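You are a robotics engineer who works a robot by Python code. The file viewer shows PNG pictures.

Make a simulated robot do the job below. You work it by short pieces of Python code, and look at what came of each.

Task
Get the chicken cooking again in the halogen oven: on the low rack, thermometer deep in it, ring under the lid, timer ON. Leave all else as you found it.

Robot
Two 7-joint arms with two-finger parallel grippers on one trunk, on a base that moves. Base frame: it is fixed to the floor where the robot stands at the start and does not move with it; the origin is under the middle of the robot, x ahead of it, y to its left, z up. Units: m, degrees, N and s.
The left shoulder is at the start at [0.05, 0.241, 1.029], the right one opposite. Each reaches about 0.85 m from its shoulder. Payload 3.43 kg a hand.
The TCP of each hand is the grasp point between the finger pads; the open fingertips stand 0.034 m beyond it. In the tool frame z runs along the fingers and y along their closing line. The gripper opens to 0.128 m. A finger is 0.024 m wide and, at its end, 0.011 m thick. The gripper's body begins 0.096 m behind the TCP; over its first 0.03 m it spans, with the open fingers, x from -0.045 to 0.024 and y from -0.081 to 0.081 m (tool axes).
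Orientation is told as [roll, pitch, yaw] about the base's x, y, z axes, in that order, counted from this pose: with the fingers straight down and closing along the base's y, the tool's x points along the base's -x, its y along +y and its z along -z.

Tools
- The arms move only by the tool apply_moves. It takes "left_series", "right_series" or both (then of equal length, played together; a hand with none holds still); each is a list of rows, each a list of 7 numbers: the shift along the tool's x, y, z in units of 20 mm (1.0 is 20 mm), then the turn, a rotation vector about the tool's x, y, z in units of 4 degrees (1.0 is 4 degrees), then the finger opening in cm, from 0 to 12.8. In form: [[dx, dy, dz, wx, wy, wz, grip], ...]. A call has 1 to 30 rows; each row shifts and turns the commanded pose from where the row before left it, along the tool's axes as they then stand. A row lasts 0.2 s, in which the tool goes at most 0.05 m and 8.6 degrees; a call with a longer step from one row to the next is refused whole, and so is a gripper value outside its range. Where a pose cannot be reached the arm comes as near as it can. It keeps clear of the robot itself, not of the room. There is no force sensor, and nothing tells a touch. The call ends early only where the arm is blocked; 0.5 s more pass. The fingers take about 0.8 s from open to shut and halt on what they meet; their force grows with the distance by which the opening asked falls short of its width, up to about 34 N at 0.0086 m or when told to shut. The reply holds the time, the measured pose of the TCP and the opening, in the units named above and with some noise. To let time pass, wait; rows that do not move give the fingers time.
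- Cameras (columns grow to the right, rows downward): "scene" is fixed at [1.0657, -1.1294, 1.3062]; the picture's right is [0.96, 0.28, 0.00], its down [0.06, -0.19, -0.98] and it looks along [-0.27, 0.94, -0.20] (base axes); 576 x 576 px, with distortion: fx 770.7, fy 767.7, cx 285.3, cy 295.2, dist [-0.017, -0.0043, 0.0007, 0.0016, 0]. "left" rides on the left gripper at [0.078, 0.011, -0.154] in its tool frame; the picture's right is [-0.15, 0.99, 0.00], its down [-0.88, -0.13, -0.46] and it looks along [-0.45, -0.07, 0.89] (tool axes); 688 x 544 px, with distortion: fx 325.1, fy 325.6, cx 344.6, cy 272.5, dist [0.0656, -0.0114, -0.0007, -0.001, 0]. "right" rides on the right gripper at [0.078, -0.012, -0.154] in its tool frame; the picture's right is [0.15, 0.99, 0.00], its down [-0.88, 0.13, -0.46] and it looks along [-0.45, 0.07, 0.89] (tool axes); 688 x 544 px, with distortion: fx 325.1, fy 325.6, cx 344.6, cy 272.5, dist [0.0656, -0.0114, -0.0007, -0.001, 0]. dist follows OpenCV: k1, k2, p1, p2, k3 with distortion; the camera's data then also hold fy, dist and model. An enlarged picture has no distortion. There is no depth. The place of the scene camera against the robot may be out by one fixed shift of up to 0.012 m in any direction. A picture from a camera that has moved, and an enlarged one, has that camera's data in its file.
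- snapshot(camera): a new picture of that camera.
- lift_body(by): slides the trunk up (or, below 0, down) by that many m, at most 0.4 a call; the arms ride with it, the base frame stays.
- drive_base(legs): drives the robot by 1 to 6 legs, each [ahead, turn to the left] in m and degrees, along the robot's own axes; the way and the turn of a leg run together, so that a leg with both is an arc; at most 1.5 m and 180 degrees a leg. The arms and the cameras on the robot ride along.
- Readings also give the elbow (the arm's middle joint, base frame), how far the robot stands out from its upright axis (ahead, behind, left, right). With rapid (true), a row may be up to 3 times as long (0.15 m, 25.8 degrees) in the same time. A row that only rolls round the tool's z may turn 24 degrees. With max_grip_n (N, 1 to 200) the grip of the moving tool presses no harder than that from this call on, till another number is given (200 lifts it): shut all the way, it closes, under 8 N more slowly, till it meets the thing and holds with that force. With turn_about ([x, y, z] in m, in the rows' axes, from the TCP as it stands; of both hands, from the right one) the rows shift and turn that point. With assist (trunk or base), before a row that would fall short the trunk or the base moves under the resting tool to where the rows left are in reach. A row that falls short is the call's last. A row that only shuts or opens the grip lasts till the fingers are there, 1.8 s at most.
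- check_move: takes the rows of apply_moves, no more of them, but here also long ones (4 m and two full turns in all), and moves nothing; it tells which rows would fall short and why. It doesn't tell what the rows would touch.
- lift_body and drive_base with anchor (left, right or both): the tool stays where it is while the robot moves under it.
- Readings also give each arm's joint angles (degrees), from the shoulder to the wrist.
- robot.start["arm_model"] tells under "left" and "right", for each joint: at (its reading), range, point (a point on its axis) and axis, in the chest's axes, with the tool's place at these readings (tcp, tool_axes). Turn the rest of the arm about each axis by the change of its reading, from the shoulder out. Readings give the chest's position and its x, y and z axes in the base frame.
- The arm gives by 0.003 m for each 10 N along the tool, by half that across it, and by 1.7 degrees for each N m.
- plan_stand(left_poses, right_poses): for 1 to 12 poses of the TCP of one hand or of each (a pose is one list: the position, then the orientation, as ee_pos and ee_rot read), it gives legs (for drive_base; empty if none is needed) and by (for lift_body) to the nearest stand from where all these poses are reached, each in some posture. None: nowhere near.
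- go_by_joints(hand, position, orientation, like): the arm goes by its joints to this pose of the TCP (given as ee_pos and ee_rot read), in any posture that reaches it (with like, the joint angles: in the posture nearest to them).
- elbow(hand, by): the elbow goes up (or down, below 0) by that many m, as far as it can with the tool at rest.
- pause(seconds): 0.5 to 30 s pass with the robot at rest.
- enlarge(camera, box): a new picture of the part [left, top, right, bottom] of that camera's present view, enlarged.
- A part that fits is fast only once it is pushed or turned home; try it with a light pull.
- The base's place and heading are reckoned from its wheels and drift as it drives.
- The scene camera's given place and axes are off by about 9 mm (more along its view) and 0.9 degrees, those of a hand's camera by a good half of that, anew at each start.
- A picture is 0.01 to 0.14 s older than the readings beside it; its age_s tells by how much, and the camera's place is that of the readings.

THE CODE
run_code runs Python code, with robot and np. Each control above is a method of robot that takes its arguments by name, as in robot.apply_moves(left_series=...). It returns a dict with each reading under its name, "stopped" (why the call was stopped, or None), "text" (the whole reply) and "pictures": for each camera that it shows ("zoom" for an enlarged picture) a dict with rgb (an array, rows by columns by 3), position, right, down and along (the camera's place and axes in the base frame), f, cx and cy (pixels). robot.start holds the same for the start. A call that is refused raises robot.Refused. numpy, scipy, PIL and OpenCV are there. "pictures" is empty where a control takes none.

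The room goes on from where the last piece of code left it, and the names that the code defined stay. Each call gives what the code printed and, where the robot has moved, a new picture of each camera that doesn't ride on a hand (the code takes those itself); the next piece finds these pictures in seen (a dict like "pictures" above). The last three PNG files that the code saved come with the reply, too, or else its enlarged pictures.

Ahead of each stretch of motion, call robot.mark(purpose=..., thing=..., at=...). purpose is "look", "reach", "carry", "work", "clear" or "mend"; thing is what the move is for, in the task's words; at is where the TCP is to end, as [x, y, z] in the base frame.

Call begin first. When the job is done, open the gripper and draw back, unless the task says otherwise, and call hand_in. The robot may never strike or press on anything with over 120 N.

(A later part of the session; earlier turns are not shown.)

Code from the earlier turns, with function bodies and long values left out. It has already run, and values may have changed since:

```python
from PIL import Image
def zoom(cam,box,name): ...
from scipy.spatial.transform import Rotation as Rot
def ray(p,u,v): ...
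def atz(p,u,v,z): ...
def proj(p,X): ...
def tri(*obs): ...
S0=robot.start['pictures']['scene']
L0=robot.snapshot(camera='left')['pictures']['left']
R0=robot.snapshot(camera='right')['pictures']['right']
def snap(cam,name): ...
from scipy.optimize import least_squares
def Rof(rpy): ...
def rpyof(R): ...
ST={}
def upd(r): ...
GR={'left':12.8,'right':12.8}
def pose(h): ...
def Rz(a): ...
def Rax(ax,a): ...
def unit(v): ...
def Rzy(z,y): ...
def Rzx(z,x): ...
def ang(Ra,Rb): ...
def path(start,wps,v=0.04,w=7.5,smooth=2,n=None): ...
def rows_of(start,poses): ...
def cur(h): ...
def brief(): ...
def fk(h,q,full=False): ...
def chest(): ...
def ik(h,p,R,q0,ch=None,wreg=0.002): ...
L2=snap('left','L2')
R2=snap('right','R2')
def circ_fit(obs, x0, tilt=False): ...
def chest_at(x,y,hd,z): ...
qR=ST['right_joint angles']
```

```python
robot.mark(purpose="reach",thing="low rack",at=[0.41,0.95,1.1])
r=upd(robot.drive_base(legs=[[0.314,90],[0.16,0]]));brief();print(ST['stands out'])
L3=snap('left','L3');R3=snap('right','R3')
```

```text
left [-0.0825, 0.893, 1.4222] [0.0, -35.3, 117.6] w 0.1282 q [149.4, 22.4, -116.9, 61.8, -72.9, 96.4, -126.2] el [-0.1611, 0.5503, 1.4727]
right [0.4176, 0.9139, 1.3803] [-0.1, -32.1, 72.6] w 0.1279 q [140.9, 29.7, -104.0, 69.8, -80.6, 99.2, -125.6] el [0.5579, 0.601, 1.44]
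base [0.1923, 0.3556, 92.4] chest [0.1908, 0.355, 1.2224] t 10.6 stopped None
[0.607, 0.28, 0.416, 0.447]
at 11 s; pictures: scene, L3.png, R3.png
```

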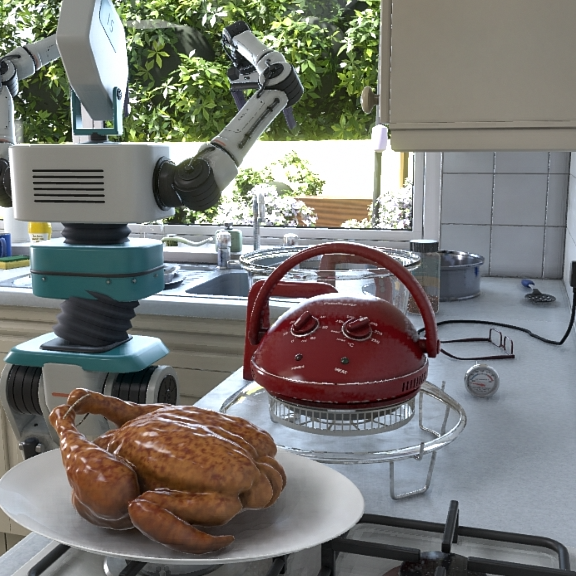

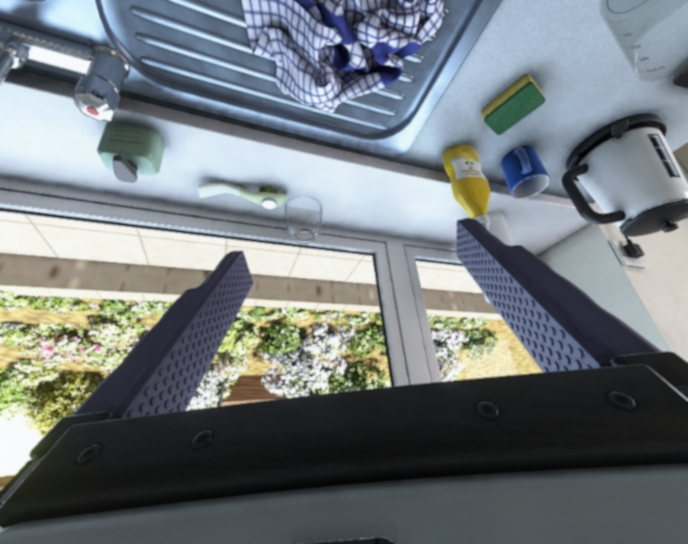

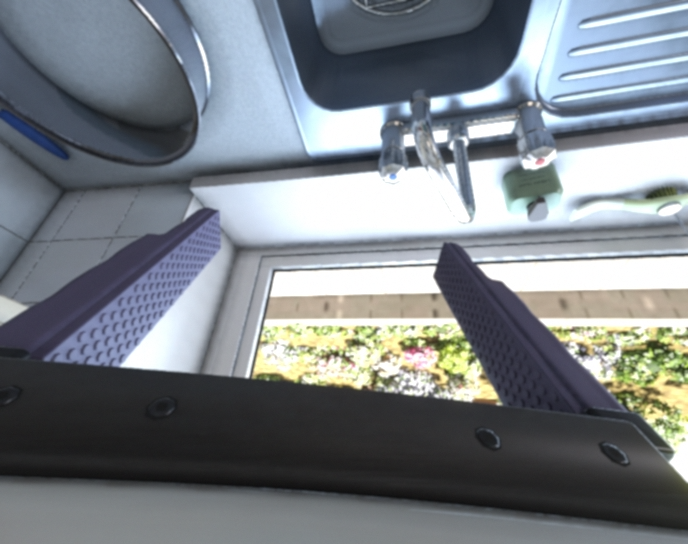

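```python
print('spout tip',tri((R3,420,95),(S0,261,222)),'top',tri((R3,455,215),(S0,259,193)))
print('rack far',[atz(R3,392,15,z) for z in (.72,.76,.8)])
print('sink',atz(R3,325,108,.9),atz(R3,500,80,.9),atz(R3,282,20,.9),atz(R3,530,20,.9))
print('bottom corner',tri((R3,330,50),(L2,677,34)))
def B2W(p):
    x,y,h=ST['robot x, y, heading'];return Rz(h)@np.array(p,float)+np.array([x,y,0])
def hd(): return ST['robot x, y, heading'][2]
pl=path(cur('left'),[(B2W([0.42,0.2,1.33]),Rof([0,-5,hd()]),12.8)],n=9)
pr=path(cur('right'),[(np.array([0.41,0.90,1.08]),Rof([0,0,90]),6)],n=9)
r=robot.check_move(left_series=rows_of(cur('left'),pl),right_series=rows_of(cur('right'),pr));print(r['text'])
```

```text
spout tip (array([0.3679, 1.0134, 1.0685]), array([0.0004, 0.0004])) top (array([0.3183, 1.15  , 1.1435]), array([0.0003, 0.0003]))
rack far [array([0.4078, 1.0658, 0.72  ]), array([0.4066, 1.05  , 0.76  ]), array([0.4054, 1.0343, 0.8   ])]
sink [0.5308 1.1157 0.9   ] [0.2342 1.1102 0.9   ] [0.5632 0.9771 0.9   ] [0.2127 1.0328 0.9   ]
bottom corner (array([0.5528, 1.1006, 0.7336]), array([0.0178, 0.0178]))
every row is in reach
at 11 s; pictures: scene
```

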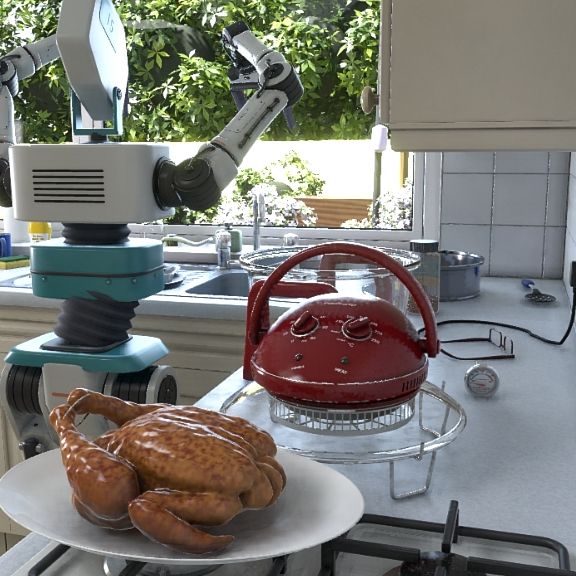

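```python
def run(left=None,right=None,**kw):
    """left/right: dense pose lists"""
    n=max(len(left or []),len(right or []))
    rows={}
    for h,P in(('left',left),('right',right)):
        if P:
            rw=rows_of(cur(h),P)
            rw+= [[0,0,0,0,0,0,rw[-1][6]]]*(n-len(rw))
            rows[h+'_series']=rw
    for i in range(0,n,30):
        r=upd(robot.apply_moves(**{k:v[i:i+30] for k,v in rows.items()},**kw))
        for k,v in rows.items(): GR[k[:-7]]=v[i:i+30][-1][6]
        if r['stopped']: print('STOPPED',r['stopped']);break
    brief();return r
def chk(left=None,right=None):
    n=max(len(left or []),len(right or []))
    rows={}
    for h,P in(('left',left),('right',right)):
        if P:
            rw=rows_of(cur(h),P)
            rw+= [[0,0,0,0,0,0,rw[-1][6]]]*(n-len(rw))
            rows[h+'_series']=rw[:30]
    t=robot.check_move(**rows)['text'];print(n,'rows:',t);return t=='every row is in reach'
robot.mark(purpose="reach",thing="low rack",at=[0.41,0.90,1.08])
r=run(pl,pr)
L4=snap('left','L4');R4=snap('right','R4')
ZR4=zoom('right',[220,50,500,290],'ZR4')
```

```text
left [-0.0255, 0.7674, 1.3292] [0.0, -4.7, 92.6] w 0.1282 q [145.8, 33.2, -108.3, 80.8, -50.2, 107.9, -132.7] el [-0.2136, 0.5462, 1.4414]
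right [0.4092, 0.9016, 1.0797] [0.0, -0.1, 90.0] w 0.0602 q [112.3, 37.5, -108.6, 79.4, -72.1, 88.9, -138.9] el [0.5947, 0.6642, 1.3152]
base [0.1922, 0.3558, 92.4] chest [0.1913, 0.3559, 1.2232] t 12.8 stopped None
at 13 s; pictures: scene, L4.png, R4.png, ZR4.png
```

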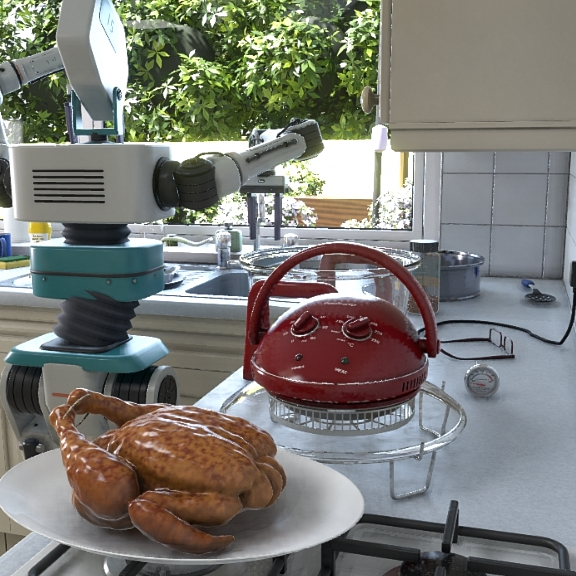

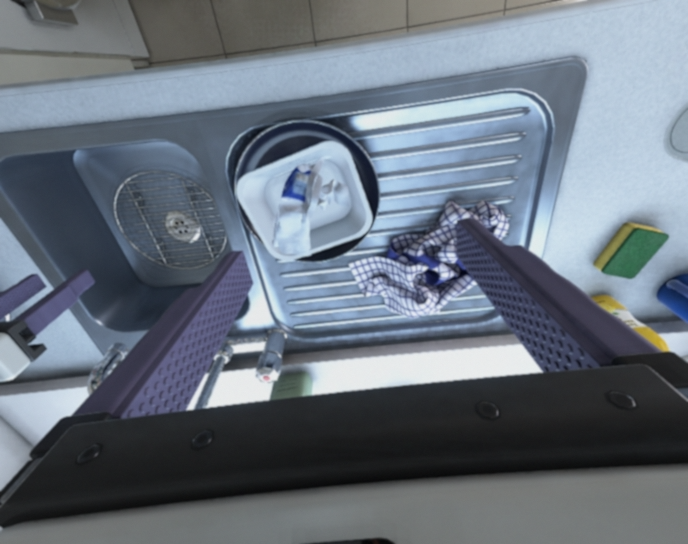

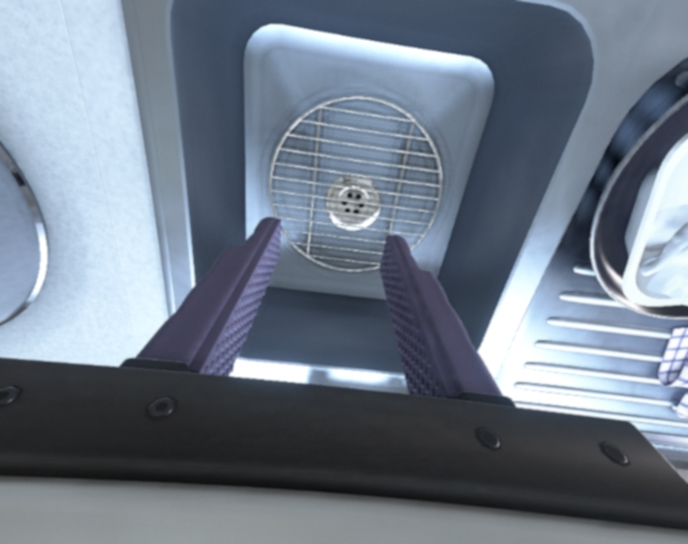

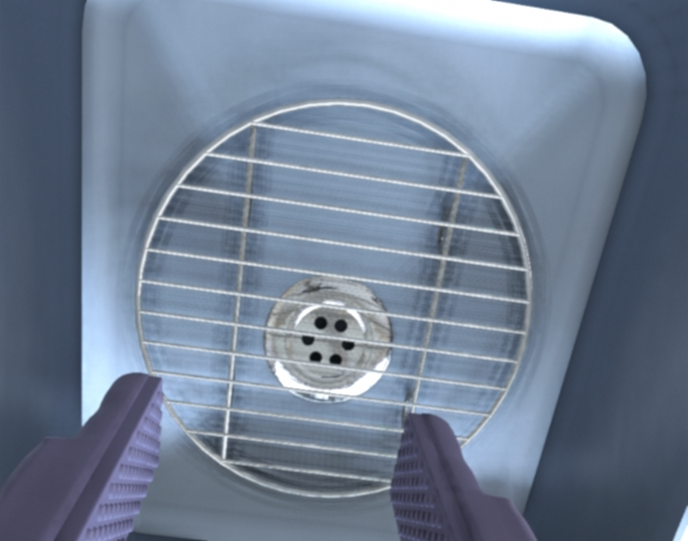

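```python
ZL4=zoom('left',[95,155,255,285],'ZL4')
a=zoom('right',[300,140,420,235],'a'); ZR4b=a
```

```text
at 13 s; pictures: ZL4.png, a.png
```

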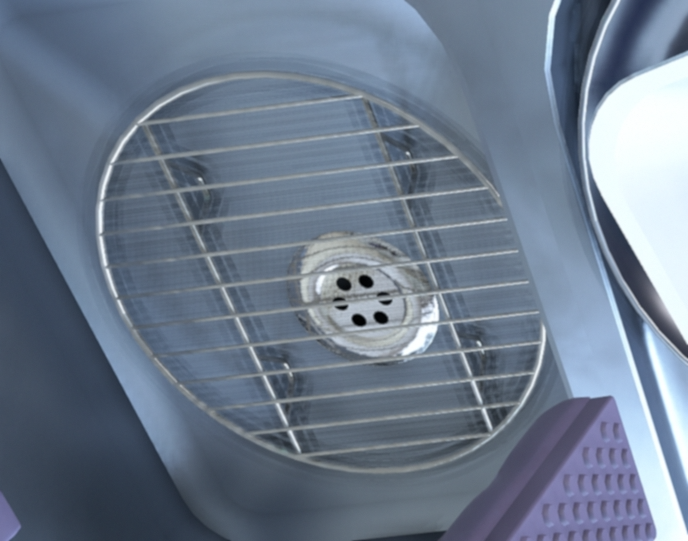

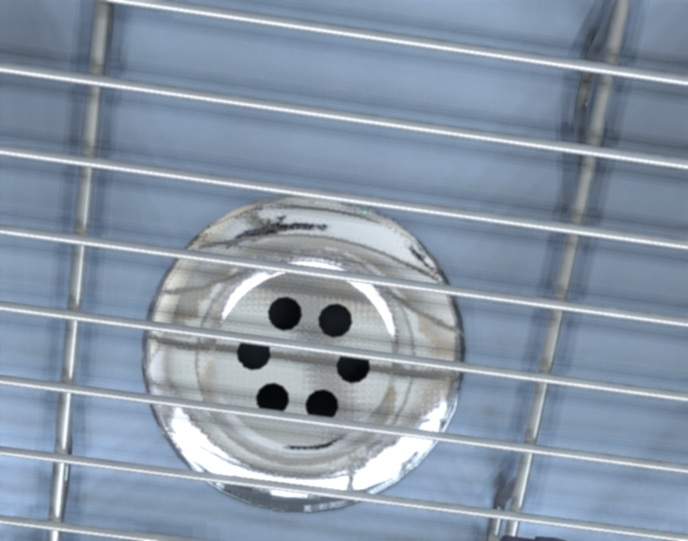

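```python
Rl=[(253,123),(207,154),(180,185),(160,217),(148,249),(141,281),(140,312),(143,342),(152,372),(167,402),(190,433),(222,461)]
Ll=[(142,124),(112,163),(102,200),(101,234),(107,267),(118,298),(134,327),(155,355),(180,383),(210,409),(250,434),(300,457)]
for a_,b_ in zip(Rl,Ll): print(tri((ZR4,*a_),(ZL4,*b_)))
for a_,b_ in zip([(467,156),(499,198),(518,234),(527,269)],[(365,96),(420,126),(458,156),(488,188)]): print('r',tri((ZR4,*a_),(ZL4,*b_)))
for a_,b_ in zip([(284,313),(334,319),(272,399),(321,404)],[(344,284),(366,281),(359,320),(381,318)]): print('drain',tri((ZR4b,*a_),(ZL4,*b_)))
print('foot',tri((ZL4,290,370),(ZR4b,62,470)),tri((ZL4,410,160),(ZR4b,584,95)))
```

```text
(array([0.45  , 0.8399, 0.76  ]), array([0.0055, 0.0055]))
(array([0.4745, 0.8588, 0.7602]), array([0.0048, 0.0048]))
(array([0.4887, 0.8775, 0.7606]), array([0.0049, 0.0049]))
(array([0.4998, 0.897 , 0.7579]), array([0.0047, 0.0047]))
(array([0.5065, 0.9165, 0.7561]), array([0.0045, 0.0045]))
(array([0.5106, 0.9364, 0.7535]), array([0.0041, 0.0041]))
(array([0.511 , 0.9559, 0.7515]), array([0.0036, 0.0036]))
(array([0.5089, 0.9757, 0.7486]), array([0.0033, 0.0033]))
(array([0.5021, 0.995 , 0.7487]), array([0.0031, 0.0031]))
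(array([0.4909, 1.0136, 0.75  ]), array([0.0026, 0.0026]))
(array([0.4739, 1.033 , 0.7504]), array([0.002, 0.002]))
(array([0.4502, 1.0512, 0.7506]), array([0.0025, 0.0025]))
r (array([0.3279, 0.8383, 0.7618]), array([0.0048, 0.0048]))
r (array([0.3045, 0.8568, 0.7623]), array([0.0043, 0.0043]))
r (array([0.2889, 0.8741, 0.7645]), array([0.0041, 0.0041]))
r (array([0.2783, 0.8927, 0.7651]), array([0.004, 0.004]))
drain (array([0.3951, 0.9516, 0.7287]), array([0.0036, 0.0036]))
drain (array([0.3815, 0.9511, 0.7291]), array([0.0036, 0.0036]))
drain (array([0.3949, 0.9754, 0.7281]), array([0.0032, 0.0032]))
drain (array([0.3813, 0.9749, 0.7288]), array([0.0035, 0.0035]))
foot (array([0.4509, 1.0054, 0.7235]), array([0.0026, 0.0026])) (array([0.3288, 0.8832, 0.7351]), array([0.0027, 0.0027]))
at 13 s; pictures: none, as the robot has not moved
```

```python
from PIL import ImageDraw
def draw(p,pts,name,col=(255,0,0),lines=False,img=None,r=2):
    im=img or Image.fromarray(p['rgb']).copy();d=ImageDraw.Draw(im)
    uv=proj(p,np.array(pts))
    if lines: d.line([tuple(x) for x in uv],fill=col,width=1)
    else:
        for u,v in uv: d.ellipse([u-r,v-r,u+r,v+r],outline=col)
    if name: im.save(name+'.png')
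    return im
def tips(h):
    p,R=pose(h);w=ST[h+'_grip_width']
    return [p+R@np.array([sx*0.012,sy*(w/2+t),0.034]) for sx in(-1,1) for sy in(-1,1) for t in (0,0.011)]
ZT=zoom('right',[240,190,430,340],'a');draw(ZT,tips('right'),'a')
print(proj(ZT,tips('right')))
ZTl=zoom('left',[190,200,290,300],'b');draw(ZTl,tips('left'),'b')
ZTl2=zoom('left',[430,190,530,290],'c');draw(ZTl2,tips('left'),'c')
qR=ST['right_joint angles']
for yaw in (135,180,45,0):
    for P in ([.4,.91,.95],[.4,.926,.775]):
        q,e,a=ik('right',P,Rof([0,0,yaw]),qR);print(yaw,P,q.round(0),round(e,3),round(a,1))
print('sink rim',atz(R4,176,20,.9),atz(R4,560,5,.9),atz(R4,594,60,.9),atz(R4,185,200,.9),atz(L4,60,150,.9),atz(L4,160,138,.9))
```

```text
[[199.3432 236.7961]
 [135.9556 228.3075]
 [538.64   282.2338]
 [599.2831 290.3549]
 [210.6108 105.1603]
 [143.7306  95.7171]
 [568.1656 155.6457]
 [631.9944 164.6581]]
135 [0.4, 0.91, 0.95] [  94.   38. -103.   86.  -90.   79. -171.] 0.01 5.9
135 [0.4, 0.926, 0.775] [  85.   26. -124.   71.  -90.   52. -171.] 0.012 7.9
180 [0.4, 0.91, 0.95] [ 121.   27. -146.  110. -105.   44. -171.] 0.038 26.5
180 [0.4, 0.926, 0.775] [  95.   23. -146.   88. -118.   32. -171.] 0.029 22.3
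45 [0.4, 0.91, 0.95] [ 101.   35. -115.   79.  -77.   74.  -92.] 0.0 0.0
45 [0.4, 0.926, 0.775] [  80.   25. -117.   58.  -81.   59. -100.] 0.0 0.0
0 [0.4, 0.91, 0.95] [ 104.   34. -119.   79.  -74.   71.  -48.] 0.0 0.0
0 [0.4, 0.926, 0.775] [  80.   24. -118.   58.  -80.   58.  -55.] 0.0 0.0
sink rim [0.5621 0.7909 0.9   ] [0.2639 0.7388 0.9   ] [0.2199 0.7686 0.9   ] [0.5689 0.9367 0.9   ] [0.4291 0.7522 0.9   ] [0.2666 0.7472 0.9   ]
at 13 s; pictures: a.png, b.png, c.png
```

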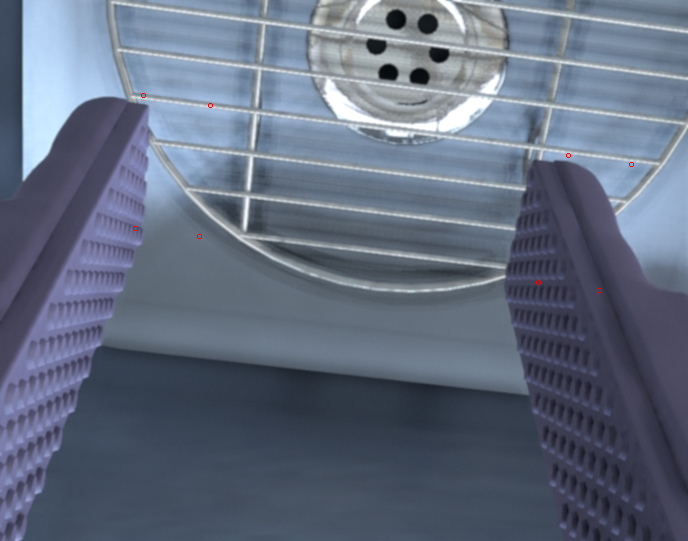

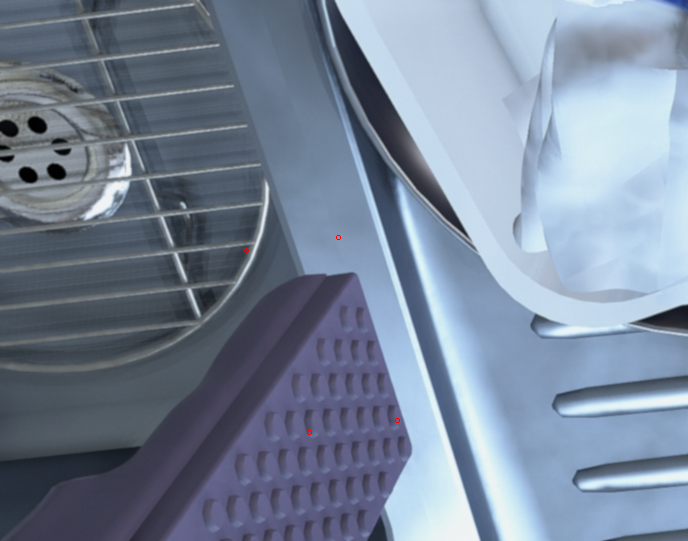

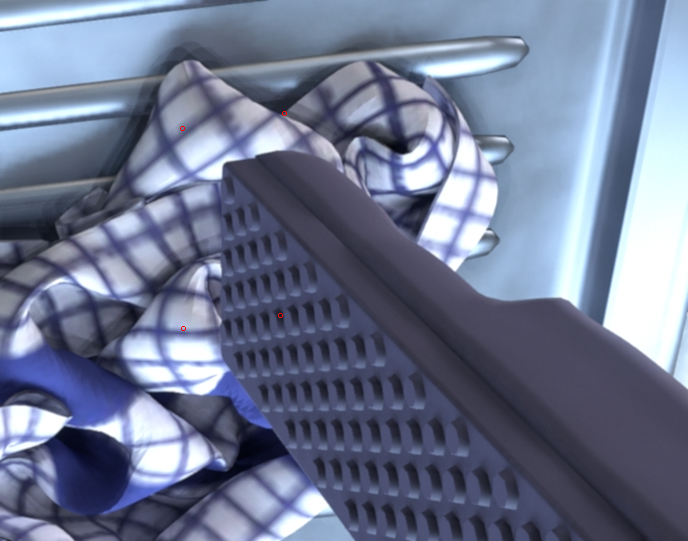

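```python
CAL={'left':np.zeros(6),'right':np.zeros(6),'scene':np.zeros(6)}
def corr(p,cam,d=None):
    d=CAL[cam] if d is None else d
    C=np.stack([p['right'],p['down'],p['along']],1)
    q=dict(p);q['position']=np.array(p['position'])+C@d[:3]
    C2=C@Rot.from_rotvec(d[3:]).as_matrix()
    q['right'],q['down'],q['along']=C2.T
    return q
def tool_pt(h_pose,w,sx,sy): return (h_pose,w,sx,sy)
PR4,PL4=pose('right'),pose('left')
PR2=(np.array([0.5492,-0.25,1.3807]),Rof([-0.1,-32.0,-19.9]))
TIPOBS=[('right',ZT,PR4,.0602,1,-1,150,106),('right',ZT,PR4,.0602,1,1,531,162),('right',ZT,PR4,.0602,-1,1,506,282),
('right',R2,PR2,.1279,1,-1,219.5,210),('right',R2,PR2,.1279,-1,-1,220,248),('right',R2,PR2,.1279,1,1,445,243),('right',R2,PR2,.1279,-1,1,434,279),
('left',ZTl,PL4,.1282,1,-1,356,272),('left',ZTl,PL4,.1282,-1,-1,412,452),('left',ZTl2,PL4,.1282,1,1,223,162),('left',ZTl2,PL4,.1282,-1,1,222,347)]
TR=[[('right',ZR4,*a_),('left',ZL4,*b_)] for a_,b_ in zip(Rl+[(467,156),(499,198),(518,234),(527,269)],Ll+[(365,96),(420,126),(458,156),(488,188)])]
TR+=[[('right',ZR4b,*a_),('left',ZL4,*b_)] for a_,b_ in zip([(284,313),(334,319),(272,399),(321,404)],[(344,284),(366,281),(359,320),(381,318)])]
def fitcal(TR,verbose=True):
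    def f(x):
        D={'left':x[:6],'right':x[6:12],'scene':x[12:18]};dw,dz=x[18:20];res=[]
        for cam,p,(tp,tR),w,sx,sy,u,v in TIPOBS:
            X=tp+tR@np.array([sx*0.0115,sy*(w/2+dw),0.034+dz])
            res+=list((proj(corr(p,cam,D[cam]),X)[0]-[u,v])/p['f']/0.004)
        for t in TR:
            ob=[(corr(p,cam,D[cam]),u,v) for cam,p,u,v in t];X,_=tri(*ob)
            for p,u,v in ob: res+=list((proj(p,X)[0]-[u,v])/p['f']/0.003)
        pri=np.r_[x[:3]/.004,x[3:6]/.007,x[6:9]/.004,x[9:12]/.007,x[12:15]/.009,x[15:18]/.012,dw/.002,dz/.001]
        return np.r_[res,pri]
    s=least_squares(f,np.zeros(20),x_scale=.005)
    CAL['left'],CAL['right'],CAL['scene']=s.x[:6],s.x[6:12],s.x[12:18]
    if verbose: print(CAL,s.x[18:],'rms',np.sqrt(np.mean(s.fun**2)),np.abs(s.fun).max())
fitcal(TR)
W=[]
for t in TR:
    X,e=tri(*[(corr(p,c),u,v) for c,p,u,v in t]);W.append(X);print(X,e.max().round(4))
```

```text
{'left': array([-0.0024, -0.0031, -0.0005, -0.    , -0.003 , -0.0011]), 'right': array([ 0.0068,  0.001 ,  0.0071,  0.0005,  0.0015, -0.0031]), 'scene': array([-0.,  0.,  0., -0.,  0., -0.])} [ 0.0013 -0.0004] rms 0.6225762566119761 2.569143900838176
[0.4432 0.8378 0.7742] 0.0004
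[0.4663 0.8559 0.776 ] 0.0002
[0.4794 0.8737 0.7779] 0.0
[0.4895 0.8921 0.7766] 0.0
[0.4954 0.9106 0.7761] 0.0
[0.4988 0.9294 0.7747] 0.0002
[0.4987 0.9477 0.7737] 0.0004
[0.4964 0.9664 0.7716] 0.0004
[0.4898 0.9846 0.772 ] 0.0002
[0.4791 1.0023 0.7732] 0.0004
[0.4631 1.021  0.7732] 0.0006
[0.4407 1.0389 0.7724] 0.0001
[0.3254 0.8363 0.773 ] 0.0004
[0.3026 0.8543 0.7735] 0.0002
[0.2875 0.8712 0.7756] 0.0002
[0.2772 0.8892 0.7763] 0.0003
[0.3894 0.9452 0.7461] 0.0
[0.3764 0.9448 0.746 ] 0.0
[0.3891 0.9679 0.7462] 0.0001
[0.376  0.9676 0.7463] 0.0002
at 13 s; pictures: none, as the robot has not moved
```

```python
Rg=Rof([0,0,0.7])
pr=path(cur('right'),[(np.array([0.395,0.885,0.97]),Rof([0,0,20]),6.05),(np.array([0.385,0.895,0.89]),Rg,6.05),(np.array([0.383,0.92,0.845]),Rg,6.05)],w=8)
if chk(right=pr):
    robot.mark(purpose="reach",thing="low rack",at=[0.383,0.92,0.79])
    run(right=pr)
    R5=snap('right','R5');ZR5=zoom('right',[130,60,530,380],'ZR5')
```

```text
14 rows: every row is in reach
left [-0.0253, 0.7678, 1.329] [0.0, -4.7, 92.7] w 0.1282 q [145.7, 33.4, -108.4, 81.3, -50.3, 107.5, -132.5] el [-0.2134, 0.5468, 1.445]
right [0.3829, 0.9192, 0.8446] [-0.2, 0.0, 0.7] w 0.0602 q [90.5, 26.7, -120.9, 68.3, -77.2, 62.1, -50.1] el [0.5426, 0.7071, 1.2167]
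base [0.1923, 0.3558, 92.4] chest [0.1915, 0.3553, 1.2268] t 16.1 stopped None
at 16 s; pictures: scene, R5.png, ZR5.png
```

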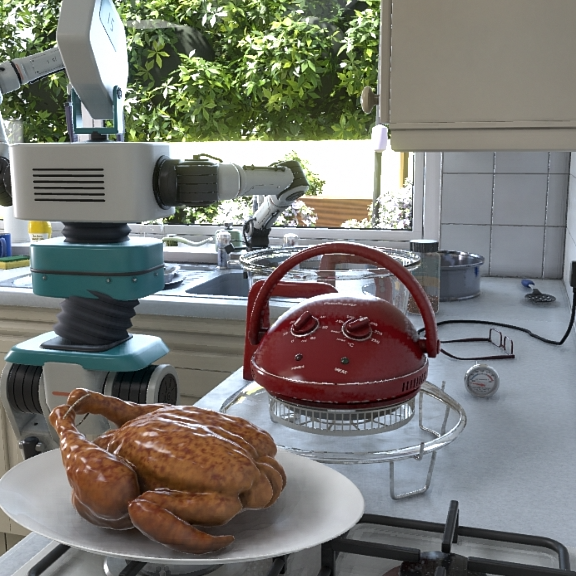

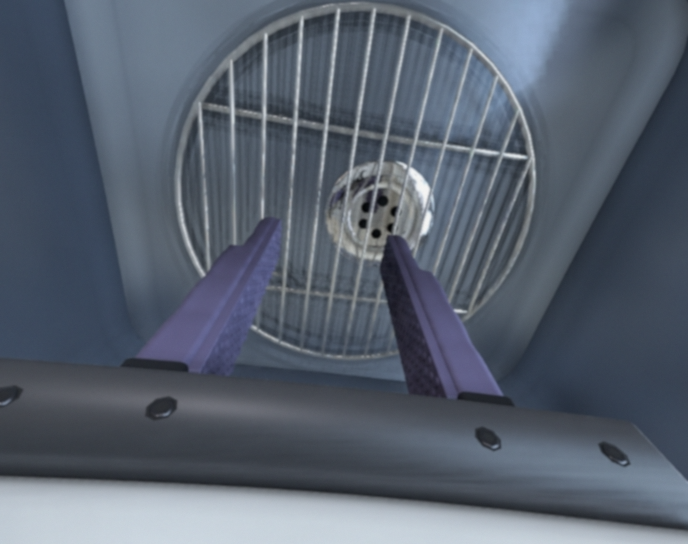

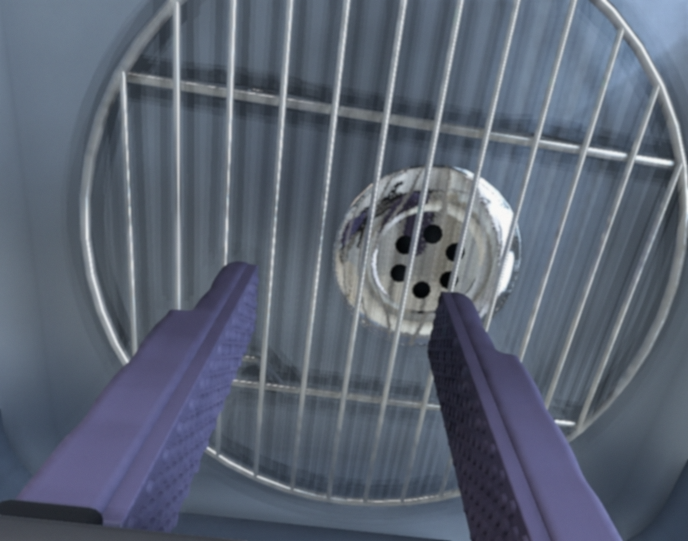

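```python
E5=[(197,101),(231,62),(265,35),(302,16),(338,7),(374,7),(409,14),(442,28),(472,49)]
E4=[(467,156),(499,198),(518,234),(527,269),(529,302),(527,333),(520,362),(507,389),(489,414)]
for i in range(4): TR[12+i].append(('right',R5,*E5[i]))
TR+=[[('right',R5,*E5[i]),('right',ZR4,*E4[i])] for i in range(4,9)]
TR[16].append(('right',ZR5,399,273));TR[17].append(('right',ZR5,404,244));TR[18].append(('right',ZR5,448,280));TR[19].append(('right',ZR5,454,252))
TR[11].append(('right',ZR5,579,429))
fitcal(TR)
W=[]
for t in TR:
    X,e=tri(*[(corr(p,c),u,v) for c,p,u,v in t]);W.append(X);print(len(t),X,e.max().round(4))
```

```text
{'left': array([-0.0023, -0.0029, -0.0004,  0.0011, -0.0038, -0.0027]), 'right': array([0.004 , 0.0012, 0.0071, 0.0016, 0.015 , 0.0016]), 'scene': array([-0.,  0., -0., -0., -0., -0.])} [ 0.0013 -0.0004] rms 0.6451210999808875 2.622513310171558
2 [0.4394 0.8364 0.7812] 0.0
2 [0.462  0.8543 0.7833] 0.0006
2 [0.4747 0.8718 0.7854] 0.0003
2 [0.4845 0.8899 0.7845] 0.0003
2 [0.4902 0.9081 0.7843] 0.0002
2 [0.4934 0.9264 0.7831] 0.0003
2 [0.4932 0.9444 0.7821] 0.0004
2 [0.4909 0.9628 0.7801] 0.0003
2 [0.4844 0.9808 0.7804] 0.0
2 [0.474  0.9983 0.7813] 0.0001
2 [0.4582 1.0168 0.781 ] 0.0003
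3 [0.4363 1.0342 0.7803] 0.0007
3 [0.3224 0.8343 0.7811] 0.001
3 [0.3003 0.8524 0.7806] 0.0005
3 [0.2854 0.8694 0.7817] 0.0003
3 [0.275  0.8874 0.7824] 0.0002
3 [0.3857 0.9423 0.7537] 0.0002
3 [0.3727 0.9419 0.7534] 0.0005
3 [0.3852 0.9646 0.7539] 0.0002
3 [0.3724 0.9643 0.7539] 0.0003
2 [0.2687 0.905  0.7832] 0.0001
2 [0.2663 0.9223 0.787 ] 0.0002
2 [0.2667 0.9393 0.7903] 0.0004
2 [0.2692 0.9572 0.7887] 0.0003
2 [0.2742 0.9763 0.7837] 0.0004
at 16 s; pictures: none, as the robot has not moved
```

```python
Z=corr(ZR5,'right')
g=ZR5['rgb'].astype(float).mean(2)
from scipy.signal import find_peaks
for v in (30,150,200,355):
    row=g[v-1:v+2].mean(0);pk,_=find_peaks(row,prominence=35)
    print(v,[ (int(u),tuple(atz(Z,u,v,0.783)[:2].round(4).tolist())) for u in pk])
print('tips',atz(Z,257,265,.8446-.034),atz(Z,232,262,.8446-.034),atz(Z,443,292,.8446-.034),atz(Z,467,296,.8446-.034))
```

```text
30 [(150, (0.3086, 0.8441)), (177, (0.3072, 0.8526)), (233, (0.3043, 0.8704)), (289, (0.3013, 0.8881)), (345, (0.2984, 0.9059)), (400, (0.2955, 0.9235)), (456, (0.2925, 0.9413)), (512, (0.2895, 0.9593)), (567, (0.2866, 0.9769)), (629, (0.2833, 0.9968))]
150 [(93, (0.3488, 0.8241)), (127, (0.3469, 0.8358)), (178, (0.3441, 0.8534)), (229, (0.3412, 0.871)), (280, (0.3383, 0.8887)), (331, (0.3354, 0.9064)), (382, (0.3325, 0.9241)), (433, (0.3296, 0.9419)), (484, (0.3267, 0.9597)), (535, (0.3238, 0.9775)), (595, (0.3203, 0.9986)), (636, (0.318, 1.013)), (682, (0.3153, 1.0292))]
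200 [(86, (0.3669, 0.8206)), (129, (0.3644, 0.836)), (178, (0.3615, 0.8536)), (227, (0.3586, 0.8712)), (276, (0.3558, 0.8888)), (325, (0.3529, 0.9065)), (366, (0.3505, 0.9214)), (375, (0.35, 0.9246)), (404, (0.3483, 0.9351)), (423, (0.3471, 0.942)), (463, (0.3448, 0.9565)), (472, (0.3442, 0.9598)), (495, (0.3429, 0.9682)), (521, (0.3414, 0.9776)), (570, (0.3384, 0.9955)), (619, (0.3355, 1.0134)), (667, (0.3327, 1.0309))]
355 [(123, (0.4292, 0.8319)), (265, (0.42, 0.8901)), (308, (0.4171, 0.9077)), (351, (0.4143, 0.9255)), (394, (0.4115, 0.9432)), (522, (0.4031, 0.9963)), (565, (0.4002, 1.0142)), (608, (0.3974, 1.0322)), (645, (0.3949, 1.0476))]
tips [0.372  0.8876 0.8106] [0.3723 0.8793 0.8106] [0.3715 0.9514 0.8106] [0.3716 0.9599 0.8106]
at 16 s; pictures: none, as the robot has not moved
```

```python
Rg=Rof([0,0,0.9])
pr=[(np.array([0.381,0.9165,0.835]),Rg,5.7),(np.array([0.380,0.916,0.825]),Rg,5.7),(np.array([0.380,0.916,0.812]),Rg,5.7),(np.array([0.380,0.916,0.80]),Rg,5.7)]
run(right=pr)
R6=snap('right','R6')
if not ST['stopped'] and abs(ST['right_ee_pos'][2]-0.80)<0.002:
    p,R=pose('right')
    run(right=[(p,R,0.0)])
    R6b=snap('right','R6b')
```

```text
left [-0.0262, 0.7698, 1.3282] [0.0, -4.6, 92.7] w 0.1282 q [145.7, 33.4, -108.4, 81.3, -50.3, 107.5, -132.5] el [-0.2134, 0.5468, 1.445]
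right [0.3797, 0.9184, 0.7998] [-0.2, 0.0, 0.8] w 0.0572 q [84.9, 24.3, -121.1, 63.8, -78.4, 58.5, -51.0] el [0.5272, 0.7103, 1.191]
base [0.1923, 0.356, 92.4] chest [0.1906, 0.3571, 1.2258] t 17.3 stopped None
left [-0.0248, 0.7678, 1.3295] [0.0, -4.7, 92.7] w 0.1282 q [145.7, 33.4, -108.4, 81.3, -50.3, 107.6, -132.5] el [-0.2134, 0.5468, 1.445]
right [0.381, 0.9168, 0.8007] [0.0, 0.1, 0.9] w 0.0555 q [85.1, 24.7, -121.2, 64.4, -78.8, 58.1, -50.7] el [0.5333, 0.7059, 1.189]
base [0.1923, 0.3559, 92.4] chest [0.19, 0.3548, 1.2262] t 18.3 stopped None
at 18 s; pictures: scene, R6.png, R6b.png
```

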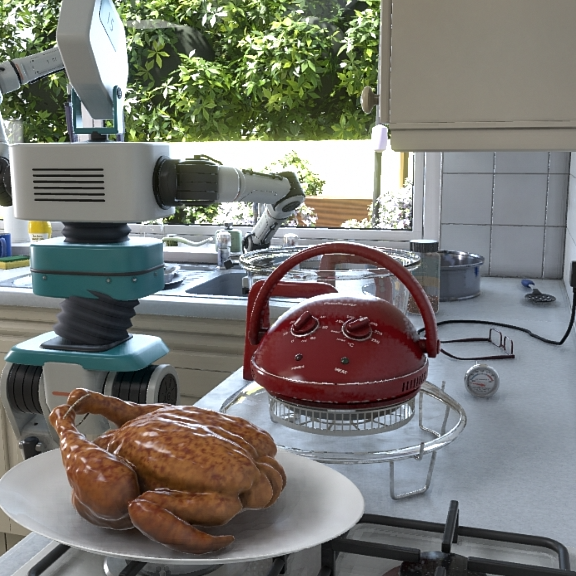

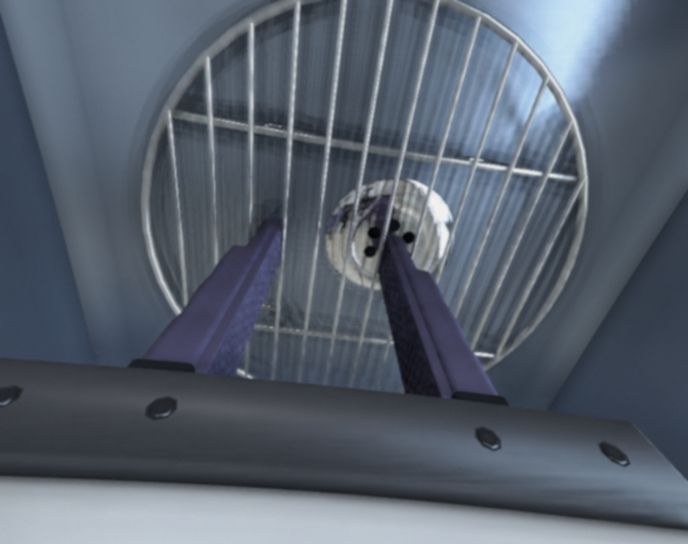

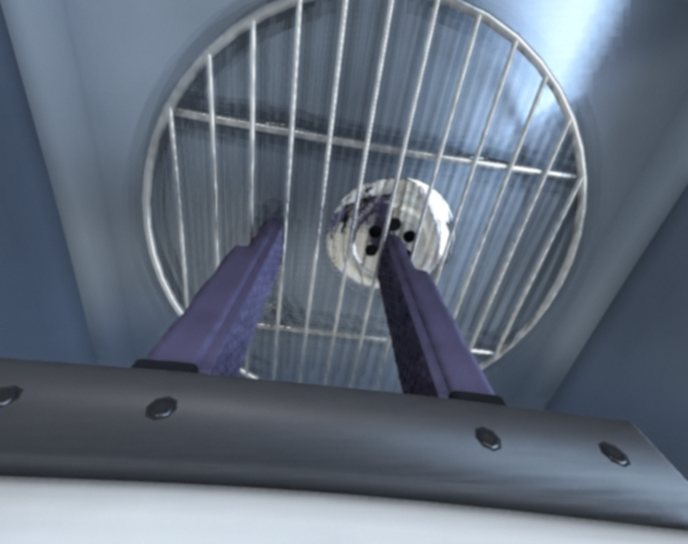

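```python
pr=path(cur('right'),[(np.array([0.383,0.914,0.83]),Rg,0),(np.array([0.39,0.888,0.885]),Rg,0),(np.array([0.392,0.882,0.975]),Rg,0),(np.array([0.41,0.83,1.07]),Rof([0,0,25]),0),(np.array([0.44,0.82,1.175]),Rof([0,0,62]),0)],v=0.032,smooth=1.5)
if chk(right=pr):
    robot.mark(purpose="carry",thing="low rack",at=[0.44,0.82,1.175])
    run(right=pr)
    R7=snap('right','R7')
```

```text
16 rows: every row is in reach
left [-0.0245, 0.7679, 1.3296] [0.0, -4.7, 92.7] w 0.1282 q [145.8, 33.0, -108.3, 80.4, -50.2, 108.1, -132.8] el [-0.2112, 0.5488, 1.4451]
right [0.4389, 0.8187, 1.1758] [0.1, 0.2, 61.8] w 0.0555 q [127.2, 48.4, -106.9, 94.1, -65.0, 99.9, -105.3] el [0.6419, 0.6018, 1.3514]
base [0.1923, 0.3559, 92.4] chest [0.1917, 0.3545, 1.2223] t 21.9 stopped None
at 22 s; pictures: scene, R7.png
```

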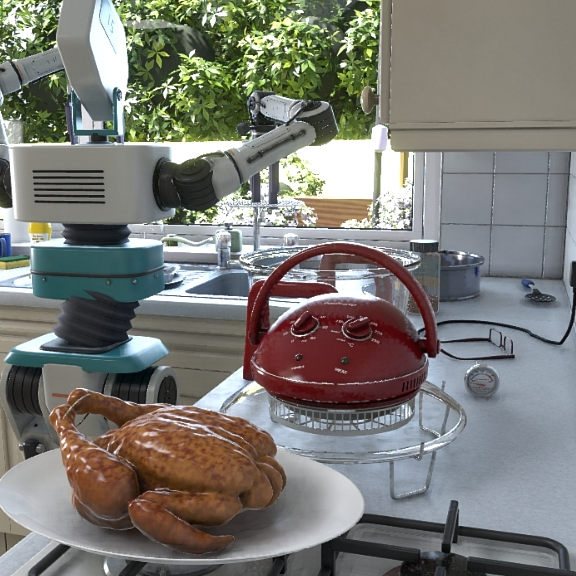

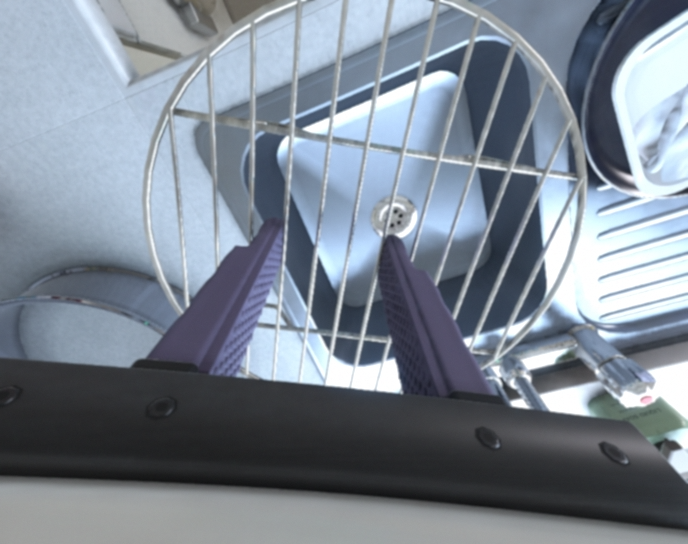

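```python
ZS7=zoom('scene',[200,150,320,240],'a')
PR7=pose('right')
robot.mark(purpose="carry",thing="low rack",at=[0.784,0.245,0.98])
r=upd(robot.drive_base(legs=[[0,-76]]));brief()
R8=snap('right','R8');L8=snap('left','L8')
```

```text
left [0.5445, 0.6578, 1.3293] [-0.1, -4.9, 15.4] w 0.1282 q [145.8, 33.1, -108.1, 80.6, -50.3, 107.9, -132.6] el [0.2868, 0.7882, 1.4411]
right [0.6977, 0.2165, 1.1753] [0.0, 0.1, -15.4] w 0.0555 q [127.1, 48.2, -106.8, 93.9, -65.0, 99.9, -105.2] el [0.5317, -0.0266, 1.3496]
base [0.1947, 0.3553, 15.0] chest [0.1917, 0.3547, 1.2223] t 25.7 stopped None
at 26 s; pictures: scene, a.png, R8.png, L8.png
```

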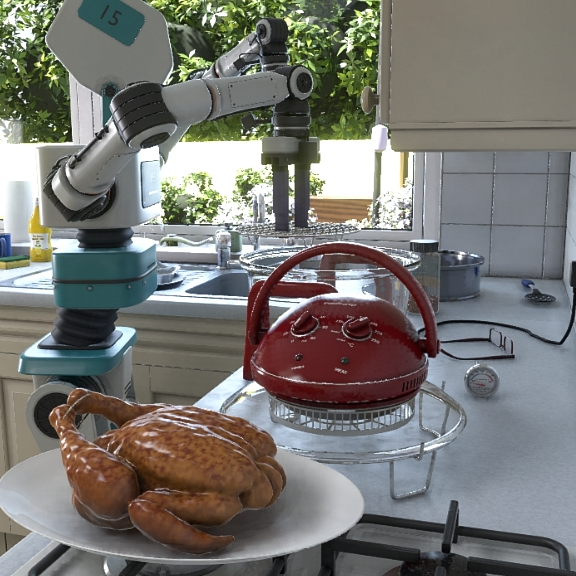

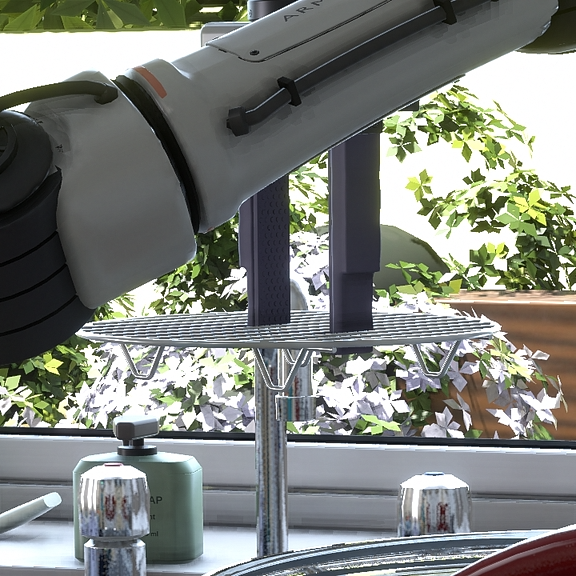

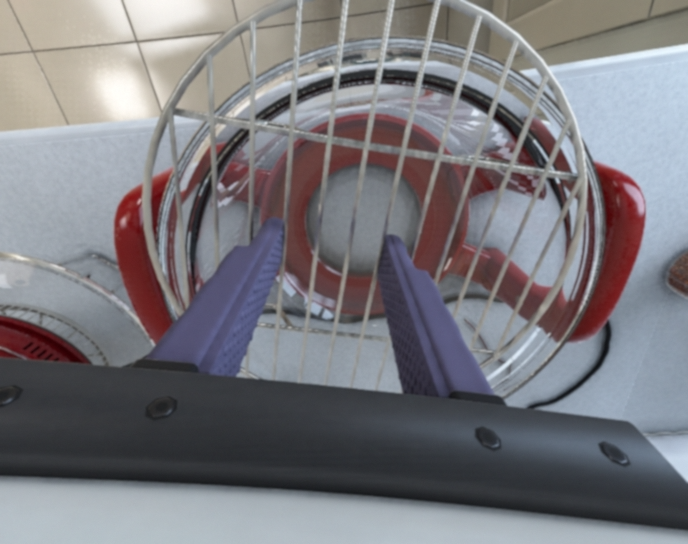

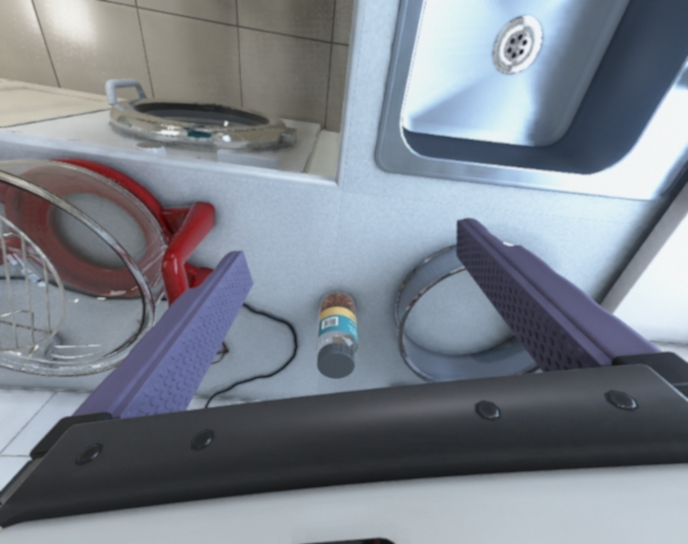

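```python
ZR8=zoom('right',[130,10,640,413],'a')
ZL8=zoom('left',[0,140,300,390],'b')
ZS8=zoom('scene',[225,130,435,340],'c')
PR8=pose('right')
```

```text
at 26 s; pictures: a.png, b.png, c.png
```

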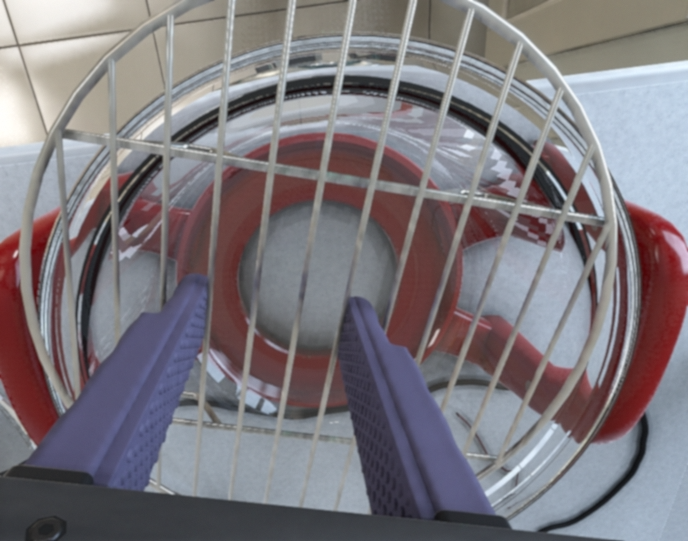

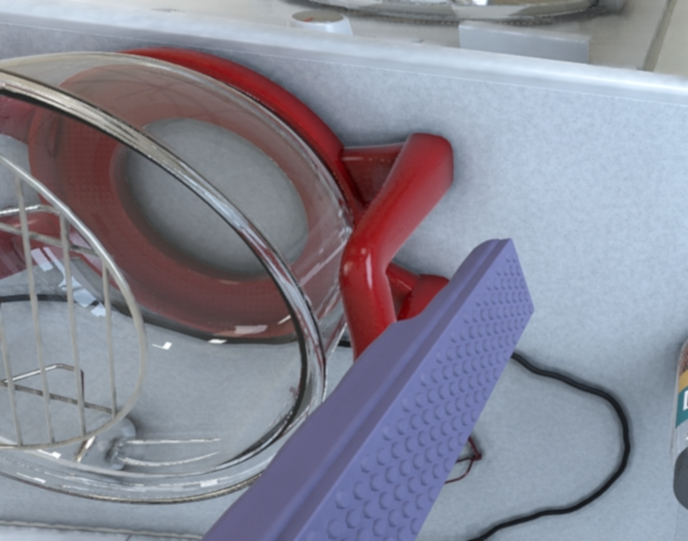

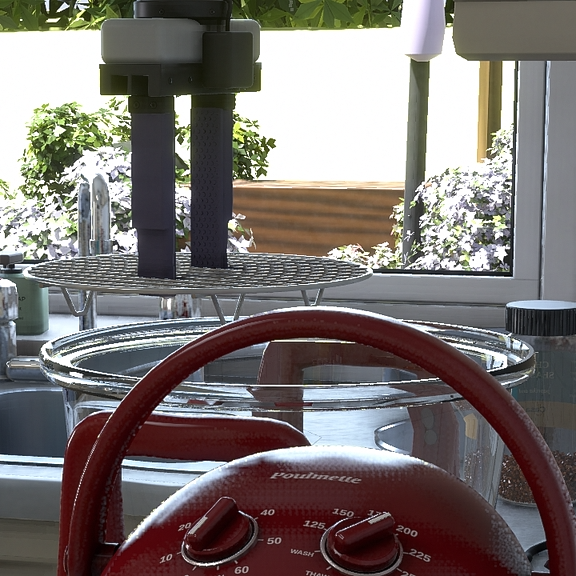

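```python
zr,zl=corr(ZR8,'right'),corr(ZL8,'left')
rim=[(zr,350,32),(zr,260,47),(zr,440,43),(zr,530,84),(zr,628,210),(zr,642,290),(zr,625,380),(zr,590,445),(zr,540,497),(zr,37,300),(zr,58,215),(zr,130,115),
(zl,0,71),(zl,100,110),(zl,200,176),(zl,280,257),(zl,327,370),(zl,130,503),(zl,210,497),(zl,20,481)]
B,e=circ_fit(rim,[.78,.245,1.085,.17]);print('rim',B,e)
hole=[(zr,238,280),(zr,318,201),(zr,397,275),(zr,315,356),(zr,265,222),(zr,375,225),(zr,262,335),(zl,122,170),(zl,180,116),(zl,306,225),(zl,250,276),(zl,160,240),(zl,260,150)]
H,e=circ_fit(hole,[.78,.245,.92,.06]);print('hole',H,e)
def circle(c,n=60): 
    a=np.linspace(0,2*np.pi,n);return np.stack([c[0]+c[3]*np.cos(a),c[1]+c[3]*np.sin(a),np.full(n,c[2])],1)
draw(zr,circle(B),'a',lines=True,col=(0,255,0));draw(zl,circle(B),'b',lines=True,col=(0,255,0))
p,R=PR8
im=draw(ZS8,circle(B),None,lines=True,col=(0,255,0))
rc=p+R@np.array([0,0.018,0.017]);im=draw(ZS8,circle([*rc,0.116]),None,lines=True,col=(255,0,0),img=im);draw(ZS8,tips('right'),'c',img=im)
print('counter edge',atz(corr(R8,'right'),10,130,.9),atz(corr(R8,'right'),680,47,.9),atz(corr(L8,'left'),338,182,.9))
print('counter pts', tri((corr(R8,'right'),607,330),(corr(L8,'left'),222,297)))
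```

```text
rim [0.7637 0.2423 1.0982 0.1687] 0.0015633559211394774
hole [0.7623 0.2424 0.9234 0.0732] 0.0018964637318172653
counter edge [ 0.6145 -0.1397  0.9   ] [0.6217 0.5861 0.9   ] [0.6232 0.6546 0.9   ]
counter pts (array([0.8368, 0.4732, 1.0308]), array([0.0293, 0.0293]))
at 26 s; pictures: a.png, b.png, c.png
```

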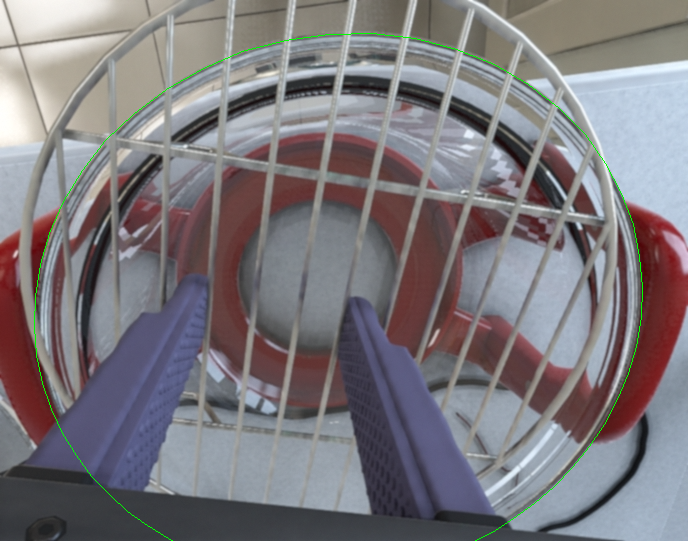

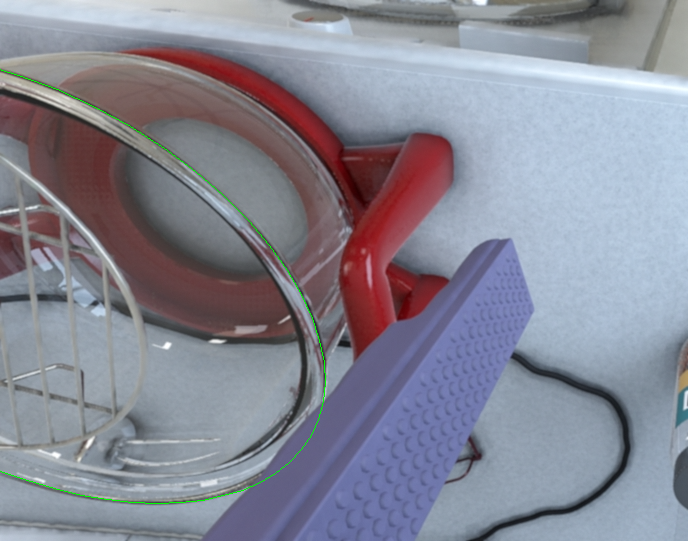

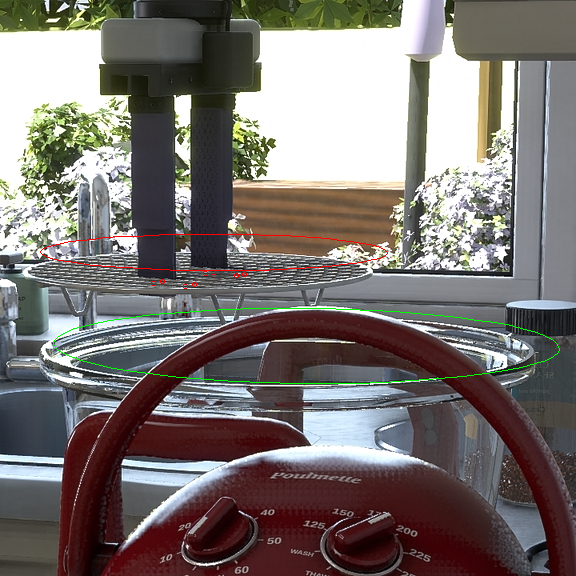

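```python
r8=corr(R8,'right');p,R=pose('right')
pts=np.array([atz(r8,u,v,p[2]-0.02) for u,v in [(146,200),(168,110),(208,55),(252,22),(480,14),(517,40),(549,78),(573,122),(584,190),(565,280),(530,335),(165,285)]])
s=least_squares(lambda x:np.hypot(*(pts[:,:2]-x[:2]).T)-x[2],[*p[:2],.11]);print(s.x,np.abs(s.fun).max())
off=R.T@(np.array([*s.x[:2],p[2]])-p);print(off)
Rp=Rof([0,0,-15.4]);c=np.array([0.763,0.2424,0]);t=c-Rp@np.array([off[0],off[1],0]);print(t)
pr=path(cur('right'),[(t+[0,0,1.165],Rp,0),(t+[0,0,1.03],Rp,0)],v=0.03,smooth=1.2)+[(t+[0,0,z],Rp,0) for z in(1.015,1.003,0.994,0.988,0.984)]
if chk(right=pr):
    run(right=pr,max_grip_n=10)
    R9=snap('right','R9')
```

```text
[0.7027 0.2342 0.1153] 0.001551778941745685
[-0.0001  0.0184 -0.    ]
[0.758  0.2247 0.    ]
13 rows: every row is in reach
left [0.5443, 0.6576, 1.3294] [-0.1, -4.9, 15.4] w 0.1282 q [145.7, 33.2, -108.1, 80.8, -50.3, 107.8, -132.6] el [0.2849, 0.7919, 1.4421]
right [0.7579, 0.2239, 0.9839] [0.0, 0.1, -15.5] w 0.0561 q [105.9, 45.1, -114.0, 88.3, -78.2, 78.0, -109.8] el [0.5751, -0.0038, 1.2773]
base [0.1947, 0.3553, 15.0] chest [0.1899, 0.3561, 1.2235] t 28.5 stopped None
at 29 s; pictures: scene, R9.png
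```

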